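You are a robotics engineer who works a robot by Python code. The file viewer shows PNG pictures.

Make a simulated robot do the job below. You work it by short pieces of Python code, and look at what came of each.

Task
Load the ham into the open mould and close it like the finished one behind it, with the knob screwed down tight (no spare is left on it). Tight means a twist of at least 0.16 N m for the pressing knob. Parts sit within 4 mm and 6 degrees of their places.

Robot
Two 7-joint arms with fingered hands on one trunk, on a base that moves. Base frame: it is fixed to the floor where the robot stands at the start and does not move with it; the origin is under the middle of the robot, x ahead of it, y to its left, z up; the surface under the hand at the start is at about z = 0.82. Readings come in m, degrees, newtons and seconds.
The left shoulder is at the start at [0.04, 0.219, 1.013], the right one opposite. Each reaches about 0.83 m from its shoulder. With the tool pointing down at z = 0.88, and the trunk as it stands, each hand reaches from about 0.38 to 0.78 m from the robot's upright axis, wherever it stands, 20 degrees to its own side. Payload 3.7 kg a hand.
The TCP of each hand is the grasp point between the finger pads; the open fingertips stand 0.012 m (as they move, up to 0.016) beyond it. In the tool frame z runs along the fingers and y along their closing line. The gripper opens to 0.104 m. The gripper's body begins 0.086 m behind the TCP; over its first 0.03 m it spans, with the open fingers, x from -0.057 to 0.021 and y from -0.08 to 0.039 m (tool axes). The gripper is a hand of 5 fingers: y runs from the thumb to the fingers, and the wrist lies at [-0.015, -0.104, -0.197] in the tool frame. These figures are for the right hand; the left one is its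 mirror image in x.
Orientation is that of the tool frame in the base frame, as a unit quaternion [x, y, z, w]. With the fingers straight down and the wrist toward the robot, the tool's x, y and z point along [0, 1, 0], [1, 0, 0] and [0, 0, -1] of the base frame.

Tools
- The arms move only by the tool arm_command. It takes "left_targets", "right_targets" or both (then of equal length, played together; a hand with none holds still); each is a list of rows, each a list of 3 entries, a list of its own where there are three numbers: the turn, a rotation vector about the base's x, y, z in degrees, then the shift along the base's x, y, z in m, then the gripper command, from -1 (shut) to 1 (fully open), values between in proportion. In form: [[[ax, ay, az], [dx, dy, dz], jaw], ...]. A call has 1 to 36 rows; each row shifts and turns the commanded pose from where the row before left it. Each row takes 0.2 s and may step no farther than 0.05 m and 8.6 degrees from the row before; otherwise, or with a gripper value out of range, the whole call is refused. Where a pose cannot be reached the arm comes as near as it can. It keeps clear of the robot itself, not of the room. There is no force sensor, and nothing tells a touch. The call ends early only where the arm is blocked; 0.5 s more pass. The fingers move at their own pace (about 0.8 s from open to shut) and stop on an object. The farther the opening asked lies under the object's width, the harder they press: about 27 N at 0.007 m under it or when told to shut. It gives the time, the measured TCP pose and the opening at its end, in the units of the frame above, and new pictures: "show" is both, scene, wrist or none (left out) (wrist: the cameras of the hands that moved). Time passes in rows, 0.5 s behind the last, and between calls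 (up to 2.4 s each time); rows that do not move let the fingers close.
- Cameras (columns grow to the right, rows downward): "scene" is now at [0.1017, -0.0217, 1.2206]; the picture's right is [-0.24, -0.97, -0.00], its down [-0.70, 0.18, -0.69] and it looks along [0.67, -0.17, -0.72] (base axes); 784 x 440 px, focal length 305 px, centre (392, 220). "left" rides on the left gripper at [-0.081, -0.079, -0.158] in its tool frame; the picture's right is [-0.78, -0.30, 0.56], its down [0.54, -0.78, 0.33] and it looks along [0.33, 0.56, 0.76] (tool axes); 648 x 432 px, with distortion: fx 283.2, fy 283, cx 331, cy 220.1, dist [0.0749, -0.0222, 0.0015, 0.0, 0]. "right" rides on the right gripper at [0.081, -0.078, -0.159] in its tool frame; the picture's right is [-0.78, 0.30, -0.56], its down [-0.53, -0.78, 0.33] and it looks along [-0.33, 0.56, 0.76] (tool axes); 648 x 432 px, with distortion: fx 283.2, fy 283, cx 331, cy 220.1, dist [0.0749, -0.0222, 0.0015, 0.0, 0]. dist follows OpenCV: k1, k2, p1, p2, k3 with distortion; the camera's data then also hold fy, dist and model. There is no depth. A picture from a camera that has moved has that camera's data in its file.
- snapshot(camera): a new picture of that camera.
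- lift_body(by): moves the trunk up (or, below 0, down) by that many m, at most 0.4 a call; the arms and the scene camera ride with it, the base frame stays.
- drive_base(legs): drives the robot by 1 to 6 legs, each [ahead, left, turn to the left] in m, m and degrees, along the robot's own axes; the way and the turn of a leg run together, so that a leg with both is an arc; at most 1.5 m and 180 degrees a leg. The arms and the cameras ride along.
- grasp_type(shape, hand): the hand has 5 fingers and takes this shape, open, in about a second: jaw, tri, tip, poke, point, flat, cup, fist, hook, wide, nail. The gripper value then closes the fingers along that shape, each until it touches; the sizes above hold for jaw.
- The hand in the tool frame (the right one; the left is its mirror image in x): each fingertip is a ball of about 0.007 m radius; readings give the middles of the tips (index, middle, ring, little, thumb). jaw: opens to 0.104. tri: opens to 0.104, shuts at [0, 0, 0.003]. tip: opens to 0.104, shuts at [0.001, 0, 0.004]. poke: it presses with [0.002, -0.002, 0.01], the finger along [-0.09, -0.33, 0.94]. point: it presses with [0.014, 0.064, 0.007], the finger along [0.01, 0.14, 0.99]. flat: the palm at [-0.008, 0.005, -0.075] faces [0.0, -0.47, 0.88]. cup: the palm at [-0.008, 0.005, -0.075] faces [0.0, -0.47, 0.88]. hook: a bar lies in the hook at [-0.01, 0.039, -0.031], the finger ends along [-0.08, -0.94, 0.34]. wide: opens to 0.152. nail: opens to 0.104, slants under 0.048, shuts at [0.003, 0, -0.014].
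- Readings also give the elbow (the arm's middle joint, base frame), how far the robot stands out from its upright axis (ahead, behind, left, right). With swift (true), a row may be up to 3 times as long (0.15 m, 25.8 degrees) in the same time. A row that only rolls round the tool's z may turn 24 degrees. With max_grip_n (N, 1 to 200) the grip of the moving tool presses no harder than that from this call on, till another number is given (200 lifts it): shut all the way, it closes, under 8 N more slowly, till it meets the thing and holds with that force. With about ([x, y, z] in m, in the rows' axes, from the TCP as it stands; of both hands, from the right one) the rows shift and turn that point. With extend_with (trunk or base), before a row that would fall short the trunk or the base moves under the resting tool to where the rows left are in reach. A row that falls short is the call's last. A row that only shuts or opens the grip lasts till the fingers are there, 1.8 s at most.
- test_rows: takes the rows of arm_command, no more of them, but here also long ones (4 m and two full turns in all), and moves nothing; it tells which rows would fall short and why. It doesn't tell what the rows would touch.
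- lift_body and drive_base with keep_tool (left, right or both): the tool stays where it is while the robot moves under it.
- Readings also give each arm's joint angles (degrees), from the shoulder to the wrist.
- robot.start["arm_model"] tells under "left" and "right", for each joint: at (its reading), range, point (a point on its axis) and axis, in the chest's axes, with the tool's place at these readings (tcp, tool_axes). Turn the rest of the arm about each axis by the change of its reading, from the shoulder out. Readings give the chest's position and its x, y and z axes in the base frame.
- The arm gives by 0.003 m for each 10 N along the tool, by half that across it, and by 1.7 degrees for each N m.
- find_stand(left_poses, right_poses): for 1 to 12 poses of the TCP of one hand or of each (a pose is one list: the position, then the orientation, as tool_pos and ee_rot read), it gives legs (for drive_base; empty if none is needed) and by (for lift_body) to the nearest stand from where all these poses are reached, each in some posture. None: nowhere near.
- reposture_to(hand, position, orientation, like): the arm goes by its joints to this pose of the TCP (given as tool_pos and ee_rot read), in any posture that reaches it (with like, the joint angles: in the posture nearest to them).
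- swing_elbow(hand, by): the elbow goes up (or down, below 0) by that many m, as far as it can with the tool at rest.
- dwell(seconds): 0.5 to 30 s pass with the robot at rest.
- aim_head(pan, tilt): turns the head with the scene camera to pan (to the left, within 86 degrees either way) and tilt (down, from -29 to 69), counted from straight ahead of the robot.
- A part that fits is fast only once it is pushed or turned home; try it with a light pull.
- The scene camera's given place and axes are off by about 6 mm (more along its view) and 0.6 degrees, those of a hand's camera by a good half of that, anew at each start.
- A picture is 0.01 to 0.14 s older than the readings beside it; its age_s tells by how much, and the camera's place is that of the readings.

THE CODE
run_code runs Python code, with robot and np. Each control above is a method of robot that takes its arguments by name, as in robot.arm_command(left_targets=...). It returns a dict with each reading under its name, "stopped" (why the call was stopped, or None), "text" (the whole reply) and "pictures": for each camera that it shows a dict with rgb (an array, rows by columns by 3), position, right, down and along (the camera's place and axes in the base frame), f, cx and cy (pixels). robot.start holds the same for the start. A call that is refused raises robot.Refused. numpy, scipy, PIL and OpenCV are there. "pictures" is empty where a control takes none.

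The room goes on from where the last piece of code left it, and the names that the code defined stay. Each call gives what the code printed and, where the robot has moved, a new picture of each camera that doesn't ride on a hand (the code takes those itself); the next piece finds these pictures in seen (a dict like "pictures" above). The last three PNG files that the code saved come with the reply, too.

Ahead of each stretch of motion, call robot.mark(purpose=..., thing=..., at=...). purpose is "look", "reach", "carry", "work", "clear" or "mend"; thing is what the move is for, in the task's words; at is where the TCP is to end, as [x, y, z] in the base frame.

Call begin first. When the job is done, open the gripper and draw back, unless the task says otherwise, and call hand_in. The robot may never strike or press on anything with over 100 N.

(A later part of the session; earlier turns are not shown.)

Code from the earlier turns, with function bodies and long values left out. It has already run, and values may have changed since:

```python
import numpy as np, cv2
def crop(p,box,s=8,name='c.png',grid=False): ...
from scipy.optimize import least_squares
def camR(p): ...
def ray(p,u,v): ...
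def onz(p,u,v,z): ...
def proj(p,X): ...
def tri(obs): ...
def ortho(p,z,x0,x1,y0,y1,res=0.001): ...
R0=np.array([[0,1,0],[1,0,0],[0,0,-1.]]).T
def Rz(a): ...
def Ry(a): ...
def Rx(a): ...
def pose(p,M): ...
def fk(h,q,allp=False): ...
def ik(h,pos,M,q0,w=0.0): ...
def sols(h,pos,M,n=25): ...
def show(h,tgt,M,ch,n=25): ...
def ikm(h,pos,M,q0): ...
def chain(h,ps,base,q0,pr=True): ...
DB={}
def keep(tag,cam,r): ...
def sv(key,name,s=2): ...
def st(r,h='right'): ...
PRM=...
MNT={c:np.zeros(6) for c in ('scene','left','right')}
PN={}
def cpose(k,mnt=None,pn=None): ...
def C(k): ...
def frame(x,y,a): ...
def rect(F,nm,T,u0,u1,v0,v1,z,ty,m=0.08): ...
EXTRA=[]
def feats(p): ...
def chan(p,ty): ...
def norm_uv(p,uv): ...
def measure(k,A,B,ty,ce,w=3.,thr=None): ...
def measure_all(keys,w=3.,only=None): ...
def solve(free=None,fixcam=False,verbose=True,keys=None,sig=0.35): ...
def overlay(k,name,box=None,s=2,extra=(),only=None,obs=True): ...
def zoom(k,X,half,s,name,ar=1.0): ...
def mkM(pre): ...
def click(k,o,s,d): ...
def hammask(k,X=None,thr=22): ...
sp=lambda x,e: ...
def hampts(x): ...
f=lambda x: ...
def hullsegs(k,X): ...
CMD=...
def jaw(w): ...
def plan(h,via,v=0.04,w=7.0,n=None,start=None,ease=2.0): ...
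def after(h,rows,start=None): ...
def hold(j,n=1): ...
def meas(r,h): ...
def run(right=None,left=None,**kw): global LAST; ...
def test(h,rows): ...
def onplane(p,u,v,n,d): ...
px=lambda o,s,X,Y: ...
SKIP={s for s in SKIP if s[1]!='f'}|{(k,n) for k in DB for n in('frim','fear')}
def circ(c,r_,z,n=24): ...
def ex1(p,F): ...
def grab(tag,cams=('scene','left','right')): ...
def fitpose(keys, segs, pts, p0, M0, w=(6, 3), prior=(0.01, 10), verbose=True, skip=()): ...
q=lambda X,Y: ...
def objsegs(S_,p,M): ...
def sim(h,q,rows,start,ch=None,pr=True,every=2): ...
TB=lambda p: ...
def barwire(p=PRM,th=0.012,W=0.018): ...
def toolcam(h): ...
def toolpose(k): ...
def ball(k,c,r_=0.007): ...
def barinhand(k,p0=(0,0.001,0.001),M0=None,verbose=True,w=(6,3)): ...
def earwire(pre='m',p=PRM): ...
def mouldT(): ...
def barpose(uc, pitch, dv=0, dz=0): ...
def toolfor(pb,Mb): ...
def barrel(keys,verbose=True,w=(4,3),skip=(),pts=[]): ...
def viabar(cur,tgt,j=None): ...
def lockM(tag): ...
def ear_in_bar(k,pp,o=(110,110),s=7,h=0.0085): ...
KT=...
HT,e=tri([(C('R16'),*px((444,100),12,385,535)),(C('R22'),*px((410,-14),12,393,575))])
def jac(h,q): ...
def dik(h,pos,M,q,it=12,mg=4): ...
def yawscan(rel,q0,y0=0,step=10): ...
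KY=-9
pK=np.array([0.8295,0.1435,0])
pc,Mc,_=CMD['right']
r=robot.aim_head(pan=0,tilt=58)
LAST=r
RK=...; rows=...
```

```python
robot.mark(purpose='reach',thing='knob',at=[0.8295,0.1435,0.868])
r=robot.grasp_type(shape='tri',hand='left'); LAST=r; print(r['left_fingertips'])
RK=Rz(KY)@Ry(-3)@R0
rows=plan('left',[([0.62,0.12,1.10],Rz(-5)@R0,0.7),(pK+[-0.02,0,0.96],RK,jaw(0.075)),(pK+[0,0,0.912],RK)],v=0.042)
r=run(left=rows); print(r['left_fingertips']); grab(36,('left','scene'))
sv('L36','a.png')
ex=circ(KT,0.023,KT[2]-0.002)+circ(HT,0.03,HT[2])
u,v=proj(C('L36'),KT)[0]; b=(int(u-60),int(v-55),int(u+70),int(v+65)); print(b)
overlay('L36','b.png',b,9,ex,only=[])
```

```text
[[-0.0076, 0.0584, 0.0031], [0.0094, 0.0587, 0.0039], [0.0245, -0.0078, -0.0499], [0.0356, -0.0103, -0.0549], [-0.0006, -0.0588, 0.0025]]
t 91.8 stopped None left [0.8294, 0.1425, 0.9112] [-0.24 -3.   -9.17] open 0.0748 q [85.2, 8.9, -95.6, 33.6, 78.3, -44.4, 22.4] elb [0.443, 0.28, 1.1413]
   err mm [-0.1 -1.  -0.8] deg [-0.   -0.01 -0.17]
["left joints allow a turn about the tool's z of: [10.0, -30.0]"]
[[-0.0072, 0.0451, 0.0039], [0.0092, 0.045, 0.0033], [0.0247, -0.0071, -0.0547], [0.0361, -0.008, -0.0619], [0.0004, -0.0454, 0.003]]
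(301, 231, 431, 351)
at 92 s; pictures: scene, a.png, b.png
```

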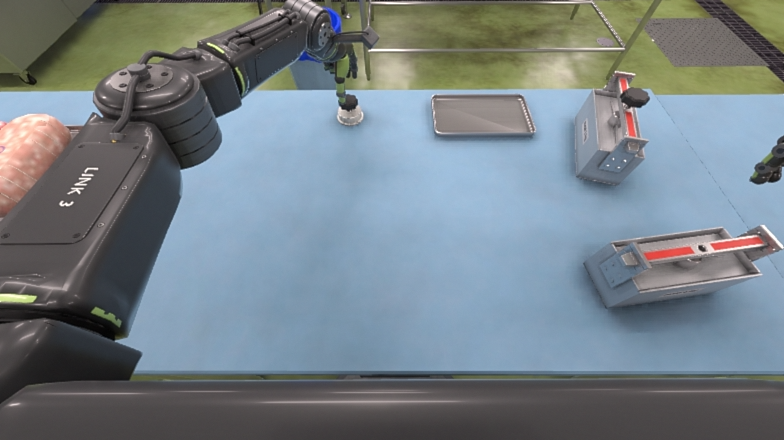

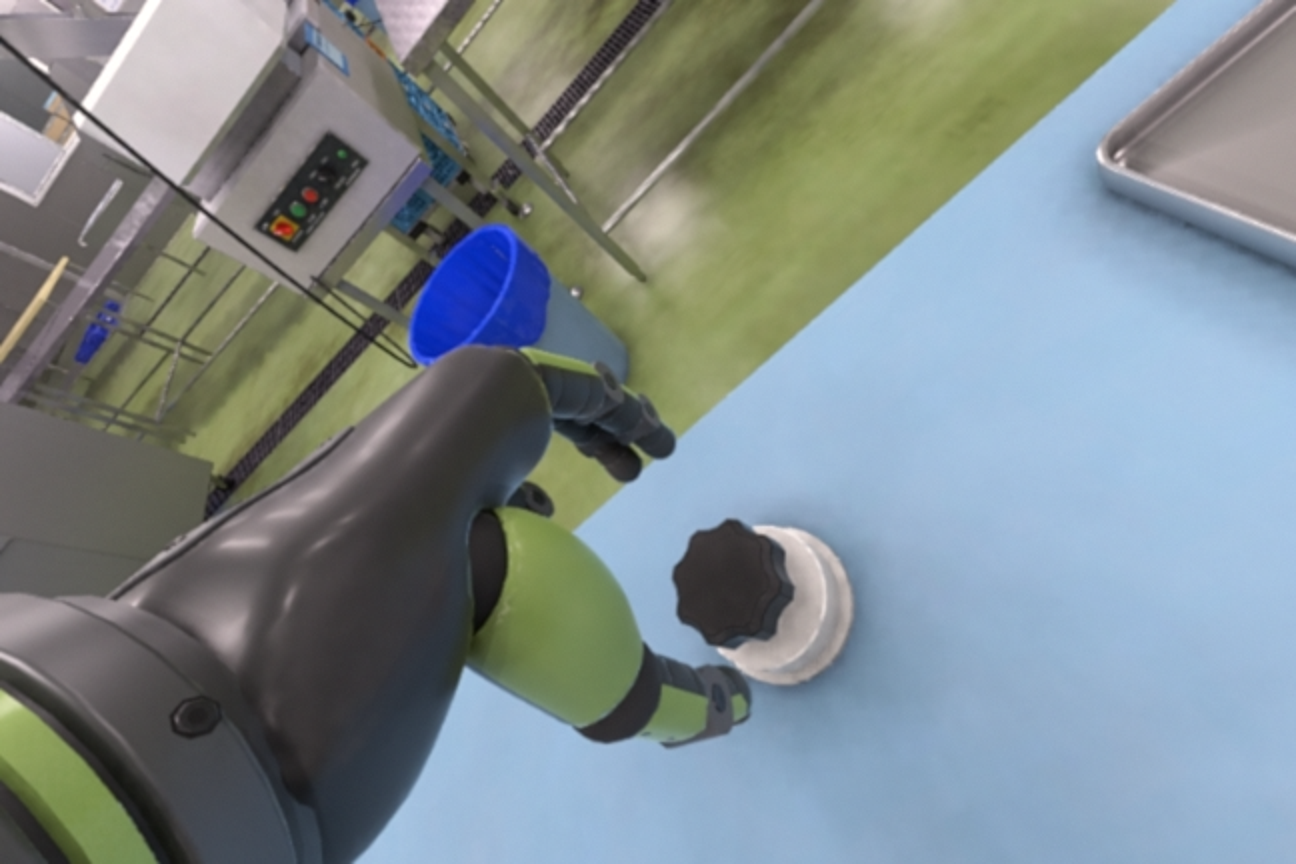

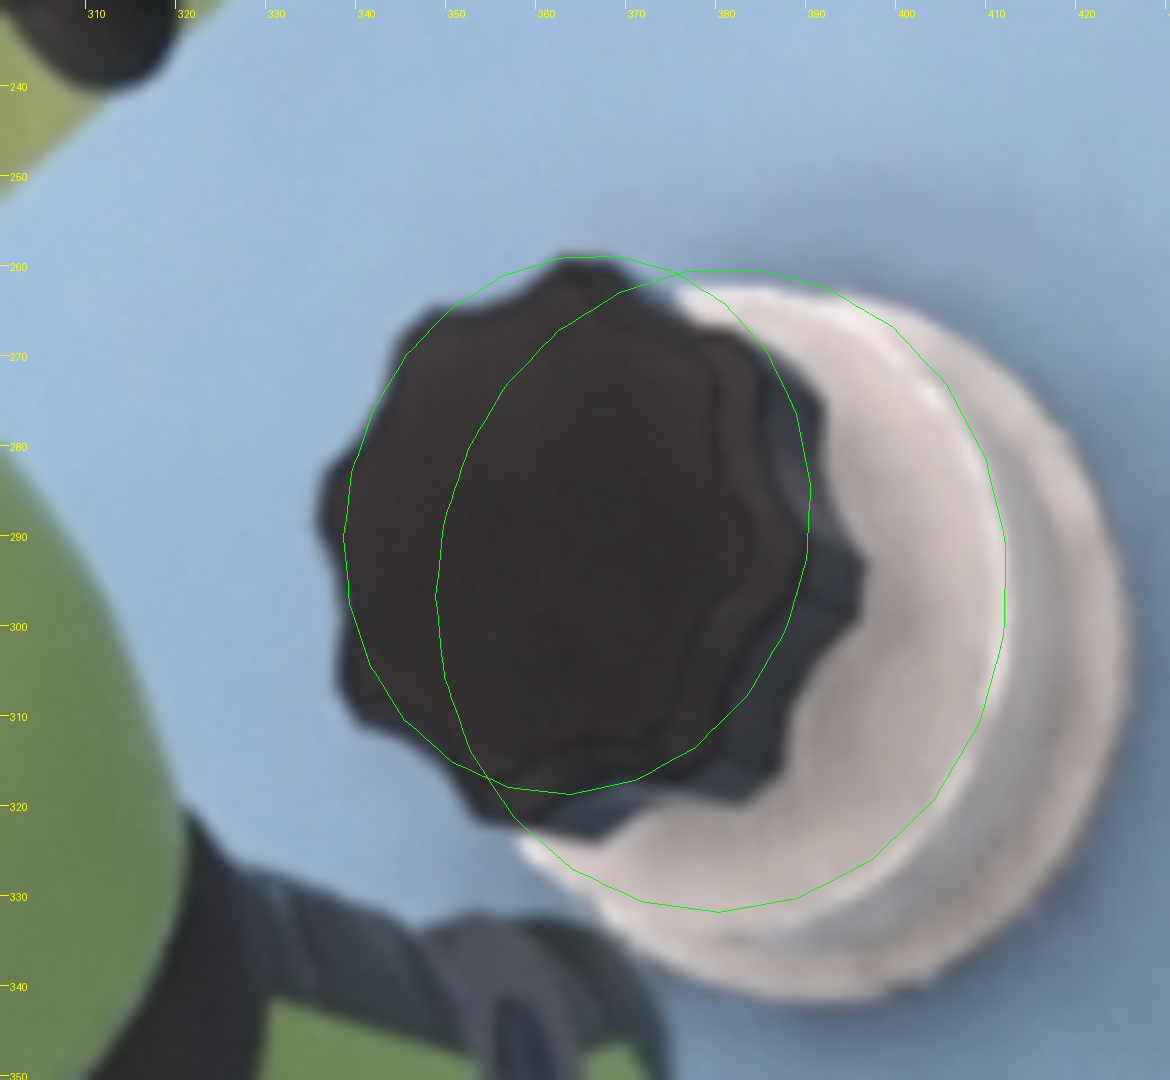

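```python
measure_all(['L36','S36','S35'],4,only=['far']); solve(free=[],fixcam=True,keys=['L36','S35','S36'],verbose=False)
lob=np.array([onz(C('L36'),*px((301,231),9,*q_),0.8705) for q_ in[(585,255),(745,340),(490,818),(345,702),(318,505),(412,318)]])
f=lambda x:np.linalg.norm(lob[:,:2]-x[:2],axis=1)-x[2]
r=least_squares(f,[0.829,0.143,0.024]); print(r.x,r.fun)
ang=np.degrees(np.arctan2(lob[:,1]-r.x[1],lob[:,0]-r.x[0])); print(ang,ang%45)
KC=r.x
print(toolcam('left'))
# the left camera sits as the mirror image of the right one
tR,RmR,_,_=toolcam('right'); Sx=np.diag([-1,1,1.]); tL=Sx@tR; RmL=Sx@RmR@Sx; print(tL,RmL)
_tc=toolcam
def toolpose(k):
    h=DB[k]['cam']; t,Rm=(tR,RmR) if h=='right' else (tL,RmL); m=MNT[h]; tc=t+Rm@m[:3]; Rc=Rm@cv2.Rodrigues(m[3:])[0]
    o,Rn=cpose(k); M=Rn@Rc.T; return o-M@tc,M
pt,M=toolpose('L36'); print(pt,LAST['left_tool_pos'])
ex=sum([ball('L36',pt+M@np.array(t)) for t in np.array(LAST['left_fingertips'])[[0,1,4]]],[])
overlay('L36','a.png',(285,190,395,380),6,ex,only=[])
```

```text
[0.8293 0.1451 0.0244] [-0.0001  0.      0.      0.0001 -0.0002  0.0002]
[-41.7672 -85.7017 136.7955  93.5585  49.9899   3.3483] [3.2328 4.2983 1.7955 3.5585 4.9899 3.3483]
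(array([-0.0809, -0.0785, -0.158 ]), array([[-0.775 ,  0.5356,  0.3354],
       [-0.2962, -0.7767,  0.5559],
       [ 0.5582,  0.3315,  0.7606]]), array([0.0006, 0.0005, 0.0006]), 2)
[-0.0803 -0.0789 -0.158 ] [[-0.7765  0.5344  0.3339]
 [-0.2958 -0.777   0.5556]
 [ 0.5563  0.3327  0.7614]]
[0.8293 0.142  0.911 ] [0.8294, 0.1425, 0.9112]
at 92 s; pictures: a.png
```

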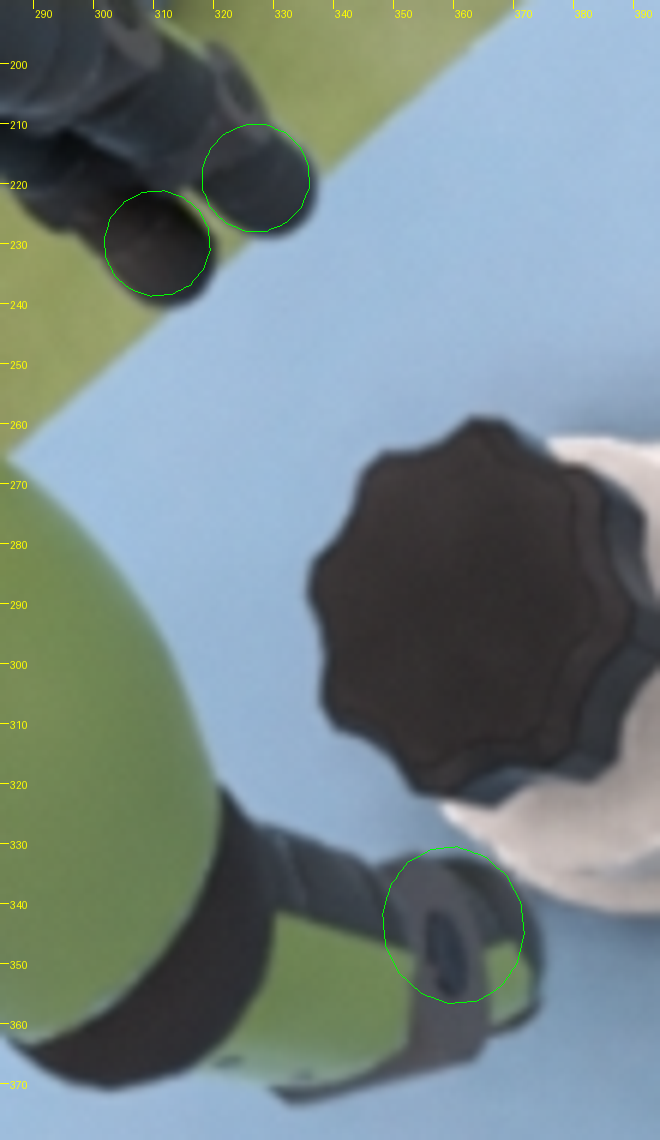

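```python
RK=Rz(-19)@Ry(-3.5)@R0
pK=np.array([KC[0],KC[1]+0.0003,0.8645])-RK@[0,0,0.003]
rows=plan('left',[(pK+[0,0,0.018],RK,jaw(0.07)),(pK,RK)],v=0.014)
t_=robot.test_rows(left_targets=rows)['text']; print(t_)
if 'every row' in t_:
    r=run(left=rows); grab(37,('left',))
    r=run(left=hold(-1,2)); print(r['left_fingertips']); grab(38,('left',))
    robot.mark(purpose='carry',thing='knob',at=[0.383,-0.435,0.99])
    r=run(left=plan('left',[(pK+[0,0,0.012],RK)],v=0.006)); print(r['left_fingertips']); grab(39,('left','scene'))
    b=(260,190,420,360)
    overlay('L38','a.png',b,6,only=[]);overlay('L39','b.png',b,6,only=[]); zoom('S39',KT,25,16,'c.png')
```

```text
every row is in reach
left fingertips at the last pose, as now bent (base frame): [[0.868, 0.124, 0.867], [0.874, 0.14, 0.867], [0.826, 0.173, 0.922], [0.829, 0.184, 0.929], [0.785, 0.161, 0.862]]
t 93.8 stopped None left [0.8288, 0.1457, 0.8671] [ -0.49  -3.26 -19.21] open 0.0705 q [78.9, 6.0, -87.1, 22.4, 86.9, -39.9, -4.1] elb [0.4383, 0.2615, 1.11]
   err mm [-0.3  0.2 -0.4] deg [ 0.13  0.19 -0.22]
["left joints allow a turn about the tool's z of: [0.0, 0.0]"]
t 95.7 stopped None left [0.8287, 0.1454, 0.8667] [ -0.49  -3.26 -19.05] open 0.0358 q [78.8, 6.0, -87.1, 22.3, 86.9, -40.0, -4.1] elb [0.441, 0.2643, 1.1105]
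   err mm [-0.4 -0.1 -0.8] deg [ 0.13  0.19 -0.06]
["left joints allow a turn about the tool's z of: [0.0, 0.0]"]
[[-0.0082, 0.0249, 0.0044], [0.01, 0.0236, 0.0034], [0.0242, -0.0065, -0.0589], [0.0365, -0.0081, -0.0652], [-0.0003, -0.0298, 0.0029]]
t 96.8 stopped None left [0.8284, 0.1465, 0.8785] [ -0.49  -3.26 -19.05] open 0.0341 q [80.0, 7.1, -87.3, 24.8, 86.0, -41.1, -2.2] elb [0.4373, 0.2683, 1.1151]
   err mm [-0.7  1.  -1. ] deg [ 0.13  0.19 -0.06]
["left joints allow a turn about the tool's z of: [0.0, -40.0]"]
[[-0.0078, 0.0254, 0.0043], [0.01, 0.0228, 0.0027], [0.0251, -0.0056, -0.0645], [0.037, -0.0056, -0.0697], [-0.0003, -0.0298, 0.0029]]
S39 (322, 74, 372, 124) 16
at 97 s; pictures: scene, a.png, b.png, c.png
```

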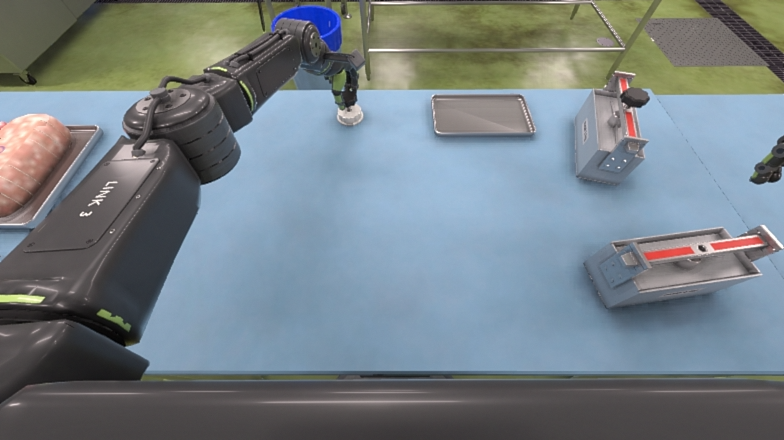

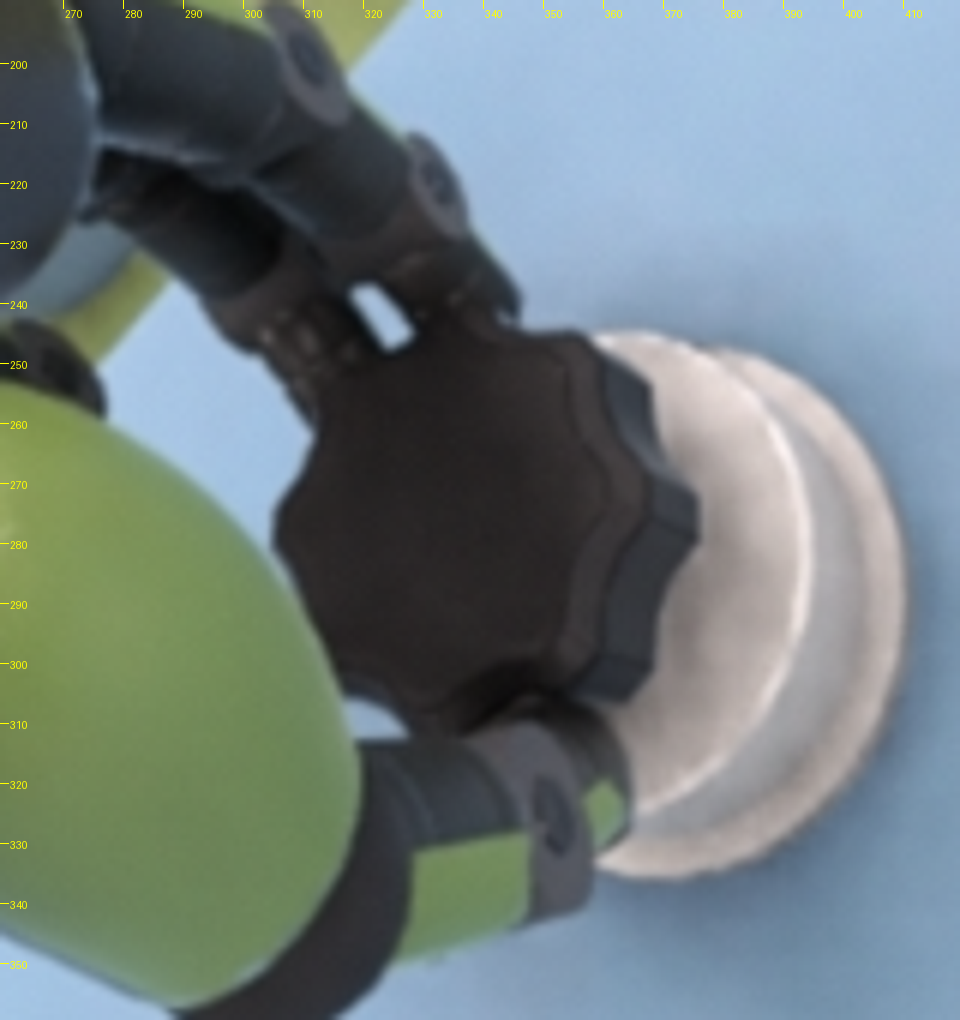

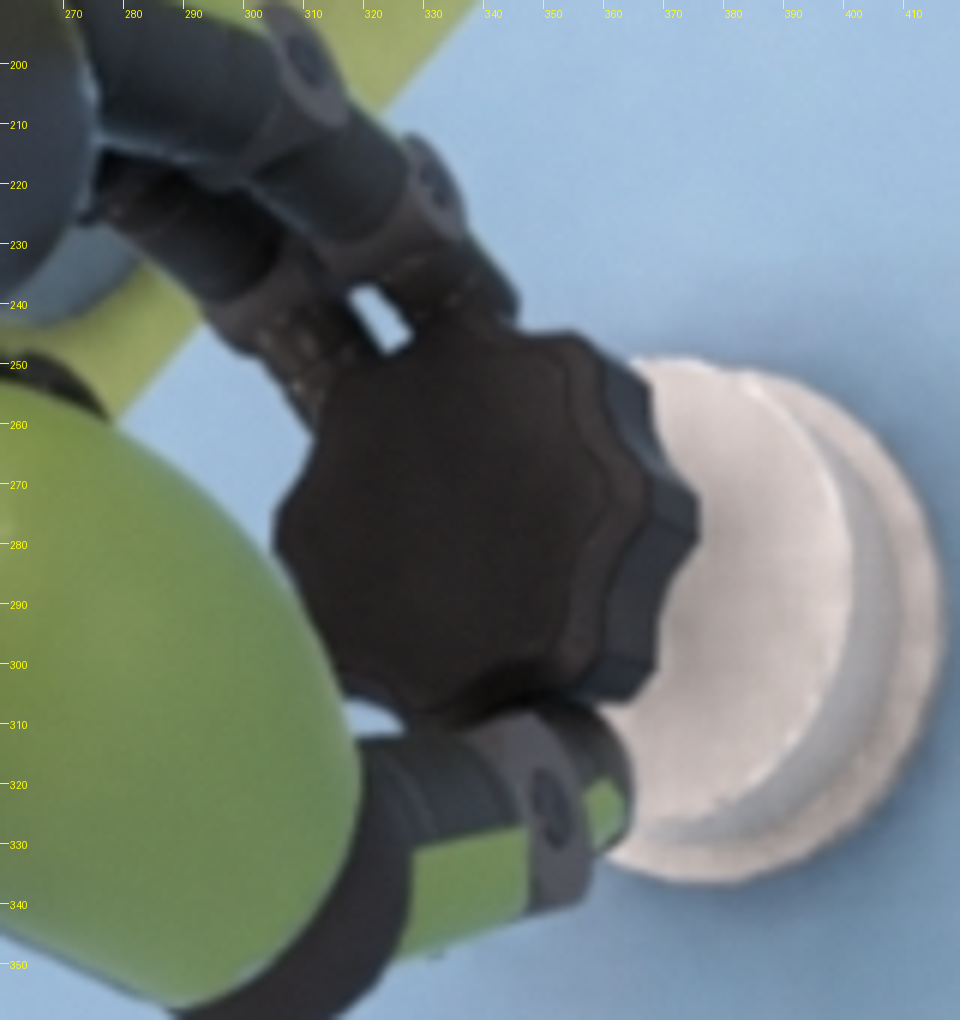

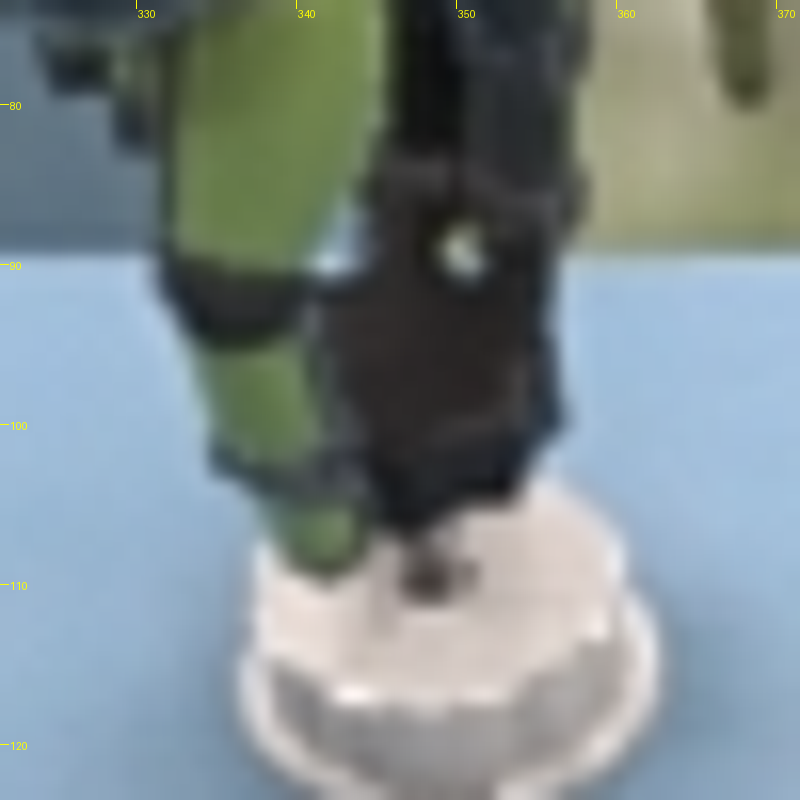

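```python
base=np.array(LAST['robot x, y, heading']); print(base,LAST['chest position'])
HOLE=np.array([0.3830,-0.4352,0.9435])
dB=np.array([-0.155,-0.515,0])
Y0=75
RH=Rz(Y0)@Ry(-3.5)@R0
pc=CMD['left'][0]
rows=plan('left',[(pc+[0,0,0.025],RK),(pc+[-0.06,-0.008,0.085],Rz(-8)@Ry(-3.5)@R0),(HOLE-dB+[0.05,0.01,0.1],Rz(55)@Ry(-3.5)@R0),(HOLE-dB+[0,0,0.11],RH)],v=0.036,ease=3)
o=sim('left',LAST['left_joint angles'],rows,CMD['left'])
test('left',rows)
ch=np.array(LAST['chest position'])
sc=yawscan(HOLE-dB+[0,0,0.04]-ch,o[-1][0],y0=Y0,step=15)
for y in sorted(sc)[::-2]: print(y,np.round(sc[y][0]).astype(int),np.round(sc[y][1][3]+ch+dB,2))
```

```text
[0.0856 0.0312 0.3   ] [0.0908, 0.028, 1.1688]
0 [0.83 0.15 0.89] [ 81   8 -88  27  85 -42   0] 0.0 elb [0.44 0.27 1.12] wr [0.72 0.2  1.08]
2 [0.82 0.14 0.93] [ 86  15 -91  42  80 -45  14] 0.0 elb [0.44 0.31 1.14] wr [0.71 0.19 1.12]
4 [0.76 0.14 0.97] [ 92  24 -95  70  63 -57  50] 0.0 elb [0.43 0.36 1.18] wr [0.65 0.16 1.16]
6 [0.72 0.13 0.99] [ 96  25 -96  83  58 -72  72] 0.0 elb [0.43 0.36 1.2 ] wr [0.6  0.13 1.19]
8 [0.68 0.11 1.01] [ 99  22 -96  90  58 -87  90] 0.0 elb [0.43 0.35 1.21] wr [0.56 0.09 1.2 ]
10 [0.64 0.1  1.03] [ 101   17  -95   92   62 -102  107] 0.0 elb [0.43 0.32 1.22] wr [0.53 0.05 1.22]
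12 [0.6  0.09 1.04] [ 103   12  -95   92   70 -112  123] 0.0 elb [0.44 0.3  1.24] wr [0.51 0.01 1.23]
14 [0.56 0.08 1.05] [ 112    7 -104   91   88 -112  141] 0.0 elb [0.43 0.27 1.29] wr [ 0.5  -0.01  1.24]
16 [0.54 0.08 1.05] [ 116    4 -108   89   98 -112  151] 0.0 elb [0.42 0.25 1.3 ] wr [ 0.49 -0.03  1.24]
17 [0.54 0.08 1.05] [ 117    3 -108   89   99 -112  152] 0.0 elb [0.42 0.25 1.31] wr [ 0.49 -0.03  1.24]
18 rows: every row is in reach
left fingertips at the last pose, as now bent (base frame): [[0.551, 0.103, 1.051], [0.534, 0.105, 1.052], [0.51, 0.077, 1.118], [0.499, 0.08, 1.123], [0.53, 0.053, 1.049]]
105 [ 119   -6 -130   78  125  -97  168] [ 0.26 -0.32  1.31]
75 [ 110    4 -111   92   95 -105  156] [ 0.28 -0.26  1.27]
45 [ 113   11 -112  107   82  -95  137] [ 0.27 -0.23  1.28]
15 [ 114   20 -113  117   69  -81  115] [ 0.26 -0.17  1.29]
-15 [ 114   31 -115  121   63  -61   86] [ 0.24 -0.12  1.28]
-45 [ 115   37 -117  117   77  -41   43] [ 0.22 -0.09  1.27]
at 97 s; pictures: scene
```

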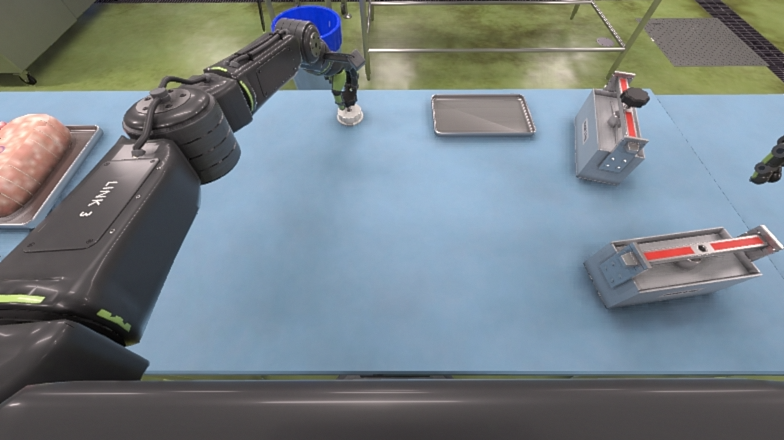

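```python
for rel,lab in(([0.447,0.05,0.985-ch[2]],'plan'),([0.447,0.05,0.985-ch[2]+0.06],'trunk -0.06'),([0.42,0.12,0.985-ch[2]+0.06],'c')):
    sc=yawscan(np.array(rel),o[-1][0],y0=Y0,step=5); print(lab,min(sc),max(sc))
    for y in sorted(sc)[::-6]: print('  ',y,np.round(sc[y][0]).astype(int),np.round(sc[y][1][3]-rel+[0.383,-0.435,0.985],2), 'rate',np.round(np.abs(sc[y][0]-sc[y-5][0]).max()/5,1) if y-5 in sc else '')
```

```text
plan -225 115
   115 [ 123  -12 -141   73  140  -94  168] [ 0.24 -0.34  1.32] rate 1.4
   85 [ 109    3 -111   87  100 -107  162] [ 0.28 -0.27  1.27] rate 0.6
   55 [ 112    8 -111  102   87  -99  143] [ 0.27 -0.24  1.28] rate 0.6
   25 [ 114   16 -113  114   73  -86  123] [ 0.26 -0.19  1.29] rate 0.8
   -5 [ 115   27 -114  121   64  -68   97] [ 0.24 -0.14  1.28] rate 1.0
   -35 [ 115   35 -116  119   69  -47   60] [ 0.22 -0.1   1.27] rate 1.6
   -65 [ 111   39 -113  110  100  -38    3] [ 0.22 -0.08  1.25] rate 1.9
   -95 [ 100   36 -101   97  123  -55  -45] [ 0.24 -0.09  1.21] rate 1.2
   -125 [ 95  28 -95  82 131 -77 -76] [ 0.27 -0.13  1.19] rate 0.9
   -155 [  94   17  -94   69  131  -97 -102] [ 0.28 -0.19  1.19] rate 0.8
   -185 [  96    8  -98   61  127 -111 -128] [ 0.29 -0.24  1.2 ] rate 1.1
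   -215 [ 105    1 -114   63  128 -111 -158] [ 0.28 -0.28  1.24] rate 0.8
trunk -0.06 -215 120
   120 [ 128  -11 -139   69  144 -102  168] [ 0.23 -0.34  1.29] rate 1.4
   90 [ 117    2 -111   83  108 -111  161] [ 0.26 -0.27  1.24] rate 0.7
   60 [ 117    8 -107   98   93 -105  142] [ 0.26 -0.24  1.25] rate 0.7
   30 [ 118   17 -106  111   81  -93  120] [ 0.25 -0.19  1.25] rate 0.8
   0 [ 117   28 -105  118   73  -78   94] [ 0.24 -0.13  1.24] rate 1.0
   -30 [ 114   37 -103  118   77  -60   58] [ 0.22 -0.09  1.21] rate 1.4
   -60 [108  41 -99 110  98 -52  11] [ 0.22 -0.07  1.19] rate 1.7
   -90 [100  38 -90  97 118 -63 -34] [ 0.24 -0.09  1.16] rate 1.2
   -120 [ 96  29 -86  82 128 -82 -66] [ 0.26 -0.13  1.14] rate 0.9
   -150 [  95   18  -85   69  130 -102  -92] [ 0.28 -0.18  1.14] rate 0.9
   -180 [ 105    8 -104   60  138 -111 -125] [ 0.28 -0.24  1.19] rate 1.4
   -210 [ 117   -3 -126   60  145 -111 -161] [ 0.26 -0.3   1.24] rate 0.9
c -225 120
   120 [ 136   -2 -143   87  143  -94  168] [ 0.24 -0.36  1.32] rate 1.2
   90 [ 118   16 -110  100  106 -111  165] [ 0.28 -0.27  1.25] rate 0.7
   60 [ 119   21 -108  113   92 -105  144] [ 0.27 -0.24  1.25] rate 0.8
   30 [ 120   31 -107  124   79  -94  120] [ 0.25 -0.19  1.25] rate 0.9
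   0 [ 119   42 -106  129   72  -78   90] [ 0.22 -0.14  1.23] rate 1.1
   -30 [ 117   52 -105  127   79  -60   51] [ 0.19 -0.1   1.2 ] rate 1.5
   -60 [ 112   55 -102  118  102  -53    3] [ 0.19 -0.09  1.18] rate 1.6
   -90 [104  50 -95 106 123 -64 -40] [ 0.21 -0.1   1.16] rate 1.1
   -120 [100  42 -90  92 132 -82 -70] [ 0.25 -0.14  1.15] rate 0.9
   -150 [  98   32  -89   82  133 -101  -94] [ 0.28 -0.18  1.15] rate 0.8
   -180 [ 104   23  -99   77  134 -111 -122] [ 0.29 -0.23  1.18] rate 1.2
   -210 [ 116   14 -116   79  135 -111 -153] [ 0.29 -0.27  1.24] rate 0.9
at 97 s; pictures: none, as the robot has not moved
```

```python
r=run(left=rows); print(r['left_fingertips']); grab(40,('left','scene'))
r=robot.drive_base(legs=[[-0.1577,-0.514,0]]); LAST=r; print(r['text'])
for h in('left','right'):
    pm_,M_=meas(r,h); CMD[h]=(pm_,M_,CMD[h][2])
grab(41)
sv('L41','a.png'); sv('S41','b.png'); sv('R41','c.png')
```

```text
t 101.4 stopped None left [0.5383, 0.081, 1.0539] [ 2.61 -3.31 74.68] open 0.0342 q [119.0, 2.6, -111.5, 89.7, 101.3, -108.7, 151.1] elb [0.4095, 0.2508, 1.3219]
   err mm [0.3 1.2 0.4] deg [ 0.42 -0.05 -0.29]
["left joints allow a turn about the tool's z of: [300.0, -50.0]"]
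[[-0.0078, 0.0254, 0.0043], [0.01, 0.0228, 0.0027], [0.0252, -0.0052, -0.0658], [0.0369, -0.0054, -0.0705], [-0.0003, -0.0298, 0.0029]]
time: 105.0
left_tool_pos: [0.3831, -0.4315, 1.053]
left_ee_rot: [0.133, 0.991, 0.032, 0.003]
left_opening: 0.0333
left_shape: tri
left_fingertips: [[-0.0078, 0.0254, 0.0043], [0.0089, 0.0227, 0.004], [0.0251, -0.0044, -0.0657], [0.0369, -0.0054, -0.0705], [0.0005, -0.0293, 0.0027]]
left_joint angles: [119.0, 2.7, -111.6, 89.8, 101.3, -108.7, 151.1]
left_elbow: [0.2535, -0.2676, 1.3219]
right_tool_pos: [0.2349, -0.947, 1.0691]
right_ee_rot: [0.655, 0.756, -0.001, 0.0]
right_opening: 0.0443
right_shape: tri
right_fingertips: [[0.0076, 0.0309, 0.0049], [-0.0074, 0.03, 0.0043], [-0.0245, -0.0064, -0.0555], [-0.0374, -0.0076, -0.0618], [-0.0002, -0.03, 0.0027]]
right_joint angles: [83.0, 116.8, -66.2, 122.9, 102.2, -65.9, 0.0]
right_elbow: [-0.1545, -0.9957, 1.1983]
trunk travel left (down, up): [-0.411, 0.06]
robot x, y, heading: [-0.0678, -0.4866, 0.1]
stands out: [0.482, 0.336, 0.281, 0.575]
chest position: [-0.0664, -0.487, 1.1743]
chest axes: [[1.0, 0.0025, -0.0013], [-0.0025, 1.0, 0.0012], [0.0013, -0.0012, 1.0]]
head pan, tilt: [-0.1, 57.9]
at 105 s; pictures: scene, a.png, b.png, c.png
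```

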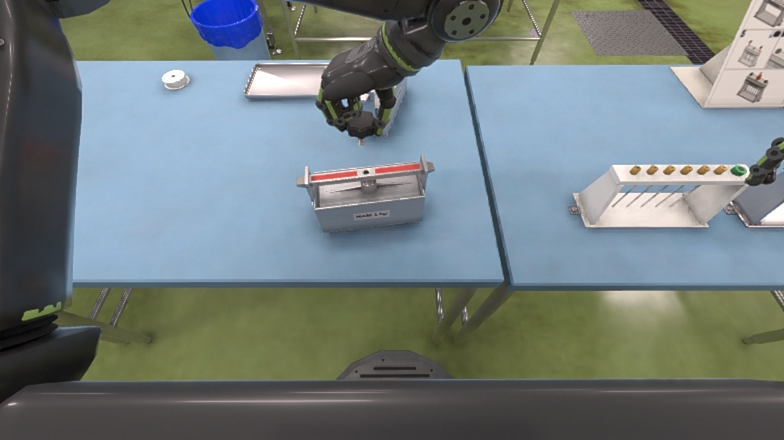

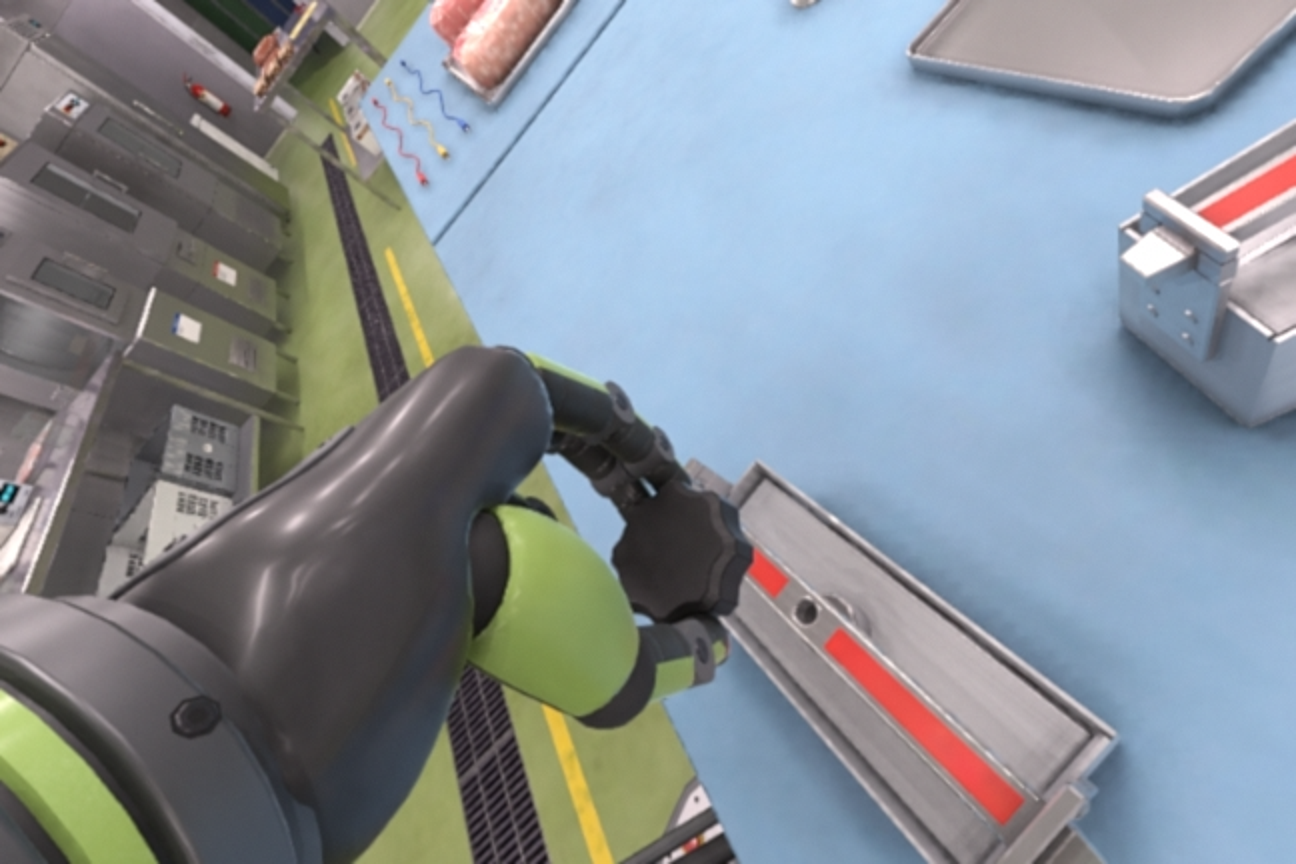

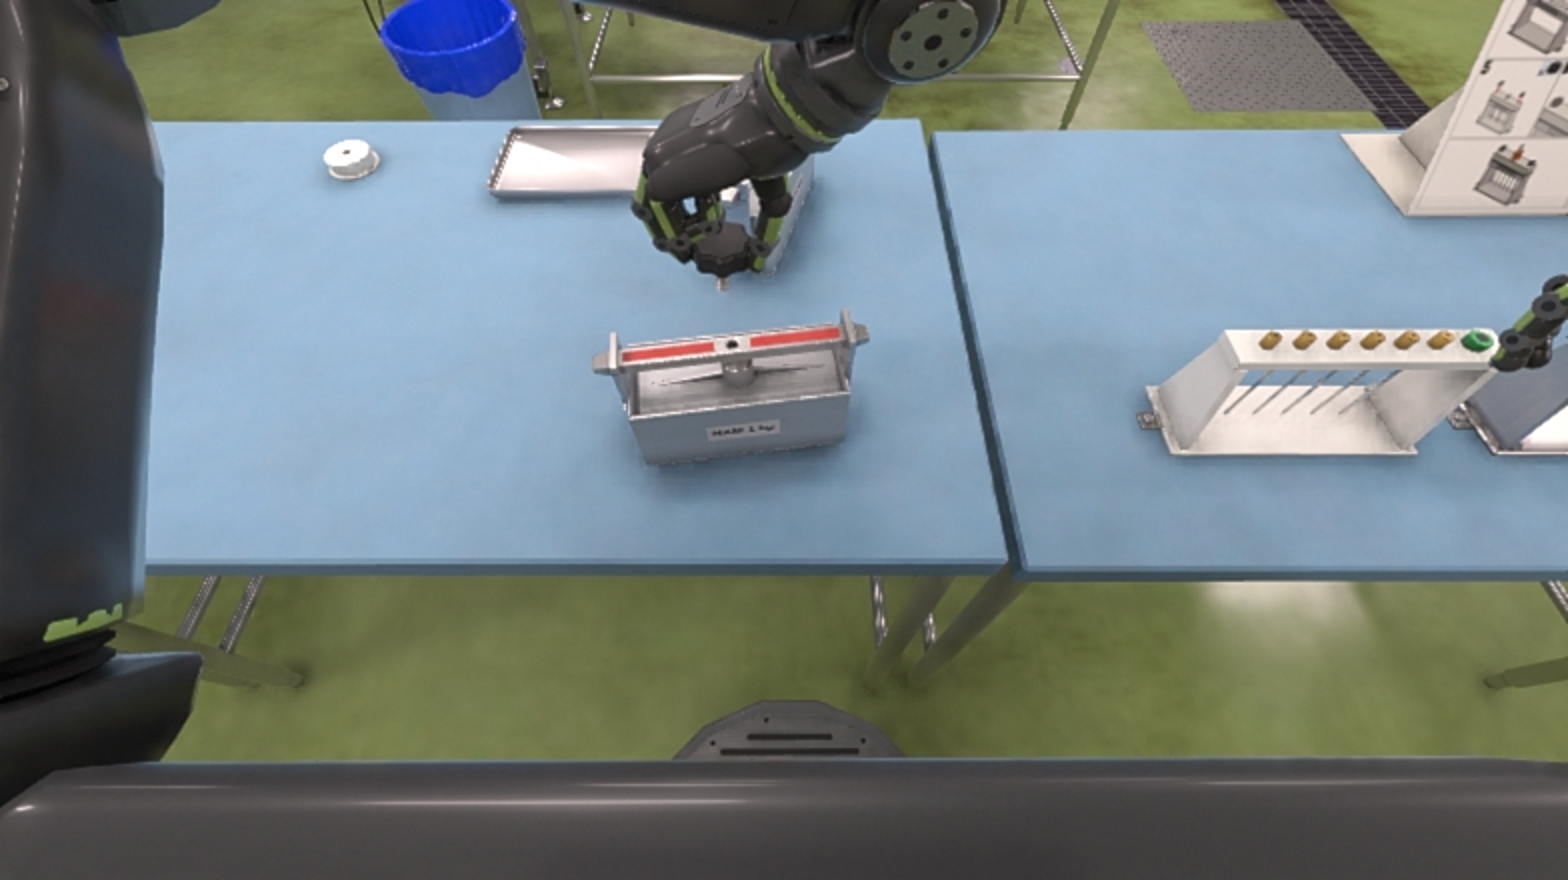

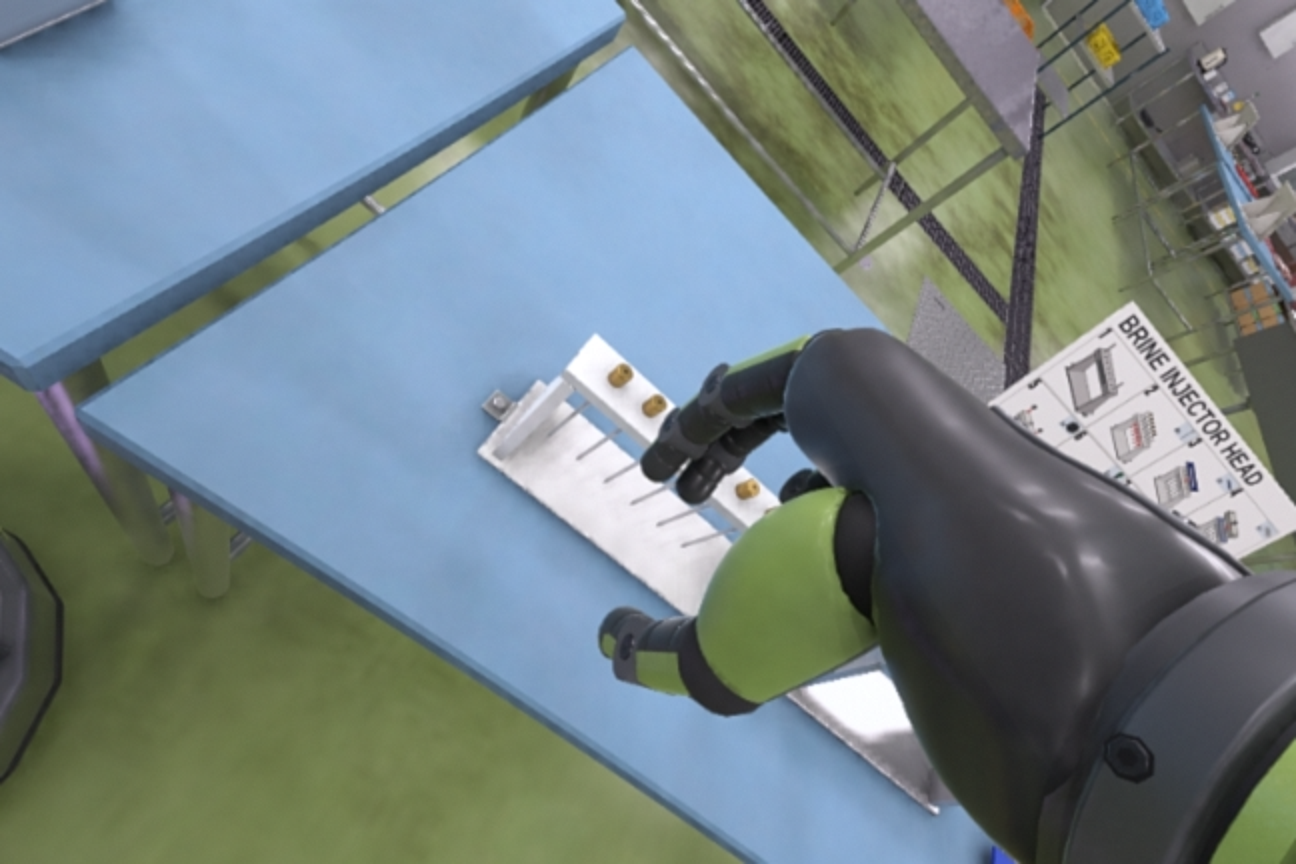

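```python
PRM.update(nx=PRM['mx']+0.0007,ny=PRM['my']-0.0053,na=PRM['ma'],cx=0.383,cy=-0.4352,ca=PRM['ma'],cz=0.9433)
def ex2(p,F):
    T=frame(p['nx'],p['ny'],p['na']); rect(F,'nrim',T,-p['mL']/2,p['mL']/2,-p['mW']/2,p['mW']/2,p['mz'],'ridge')
    T=frame(p['cx'],p['cy'],p['ca'])
    rect(F,'cbarA',T,p['br0'],p['br1'],-p['brw']/2,p['brw']/2,p['cz'],'red',0.06)
    rect(F,'cbarB',T,-p['br1'],-p['br0'],-p['brw']/2,p['brw']/2,p['cz'],'red',0.06)
EXTRA.append(ex2); mkM('n')
nk=['R33','R34','S34','S35','S36','S40','S41','L41']
for k in nk: SKIP.update({(k,'nrim+u'),(k,'nrim-u')})
SKIP.update({('R33','cbarA+u'),('R34','cbarA+u'),('L41','cbarB-u'),('S41','nrim+v'),('R33','cbarA+v'),('R33','cbarA-v')})
measure_all(nk,5,only=['cbar','nrim']); measure_all(['S41','S40','L40','L37'],4,only=['far'])
click('R33',(80,80),3,{'nr-+':(410,243),'nr--':(160,543),'nr+-':(927,922),'ne-+':(387,193),'ne--':(249,355),'ne+-':(1090,848)})
click('R34',(0,0),2,{'nr-+':(358,455),'nr--':(234,612),'nr+-':(613,767),'ne-+':(332,458),'ne--':(267,542)})
click('L41',(0,0),2,{'nr-+':(758,462),'nr++':(1114,737)})
solve()
measure_all(nk,2.5,only=['cbar','nrim']); solve(verbose=False); print({k:round(PRM[k],4) for k in('nx','ny','na','cx','cy','ca','cz')},MNT['left'],PN['L41'],PN['S41'])
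overlay('L41','a.png',(280,200,580,432),5,only=['cbar','nrim']); overlay('S41','b.png',(290,90,440,240),8,only=['cbar','nrim'])
```

```text
n 374 med 0.09967886498550703 bad [(('S35', 'cbarB-u'), [2.6, 2.2]), (('S36', 'cbarB-u'), [2.8, 2.3]), (('S40', 'cbarB-u'), [2.6, 2.0]), (('S0', 'me--'), [-1.2, 0.2]), (('R25', 'mr-+'), [1.5, 0.4]), (('R25', 'mw-+i0'), [-1.5, 0.4]), (('R27', 'me--'), [-0.2, -1.7]), (('R33', 'nr--'), [0.0, 1.4]), (('L41', 'nr++'), [-0.1, -1.9])]
{'tz': (0.8201, 1.8), 'lx': (0.5322, 0.6), 'ly': (-0.0646, 0.6), 'la': (-17.8032, 0.1), 'lL': (0.1911, 0.3), 'lW': (0.075, 0.2), 'lz': (0.824, 1.7), 'mx': (0.3824, 0.7), 'my': (-0.4296, 0.6), 'ma': (-81.953, 0.1), 'mL': (0.2017, 0.3), 'mW': (0.0859, 0.1), 'mz': (0.9084, 1.6), 'eW': (0.0413, 0.2), 'ez': (0.9525, 1.6), 'eL': (0.2099, 0.4), 'fx': (0.7076, 1.5), 'fy': (-0.452, 1.2), 'fa': (-16.3271, 0.3), 'bx': (0.3938, 0.6), 'by': (0.2043, 0.6), 'ba': (-91.6951, 0.1), 'bz': (0.8316, 1.7), 'br0': (0.016, 0.1), 'br1': (0.0977, 0.1), 'brw': (0.0118, 0.1), 'bW': (0.0191, 0.5), 'rx': (0.815, 22.4), 'ry': (-0.1959, 22.4), 'ra': (-90.2508, 0.2), 'rL': (0.2468, 44.7), 'rW': (0.13, 44.7), 'rz': (0.8357, 1.9), 'e0': (0.226, 50.0), 'e1': (0.9417, 1.2), 'ea': (-0.1548, 0.1), 'et': (0.0055, 0.3), 'wW': (0.0217, 0.2), 'wz0': (0.9313, 1.7), 'wz1': (0.9447, 1.7), 'kx': (0.5997, 0.7), 'ky': (-0.0745, 0.7), 'ka': (-18.3482, 0.1), 'bS': (0.1115, 0.4), 'bL': (0.1248, 0.4), 'btW': (0.0147, 0.4), 'btd': (0.003, 0.4), 'btb': (0.0091, 0.7), 'nx': (0.3839, 0.7), 'ny': (-0.4353, 0.7), 'na': (-82.0514, 0.1), 'cx': (0.3835, 0.7), 'cy': (-0.4344, 0.7), 'ca': (-81.835, 0.1), 'cz': (0.9437, 1.6)}
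scene [-3.5  1.9 -1.7] [-0.62 -0.13  0.22]
left [-1.  -2.  -2.5] [ 0.1   0.06 -0.17]
right [-1.2 -0.2 -0.1] [-0.14  0.09  0.3 ]
{'nx': np.float64(0.3839), 'ny': np.float64(-0.4352), 'na': np.float64(-82.0482), 'cx': np.float64(0.3834), 'cy': np.float64(-0.4343), 'ca': np.float64(-81.8102), 'cz': np.float64(0.9437)} [-0.001  -0.002  -0.0027  0.0019  0.0009 -0.0028] [ 0.0001 -0.0007 -0.0004  0.0002 -0.0006  0.0003] [-0.0001  0.0002  0.0002 -0.      0.0001  0.0004]
at 105 s; pictures: a.png, b.png
```

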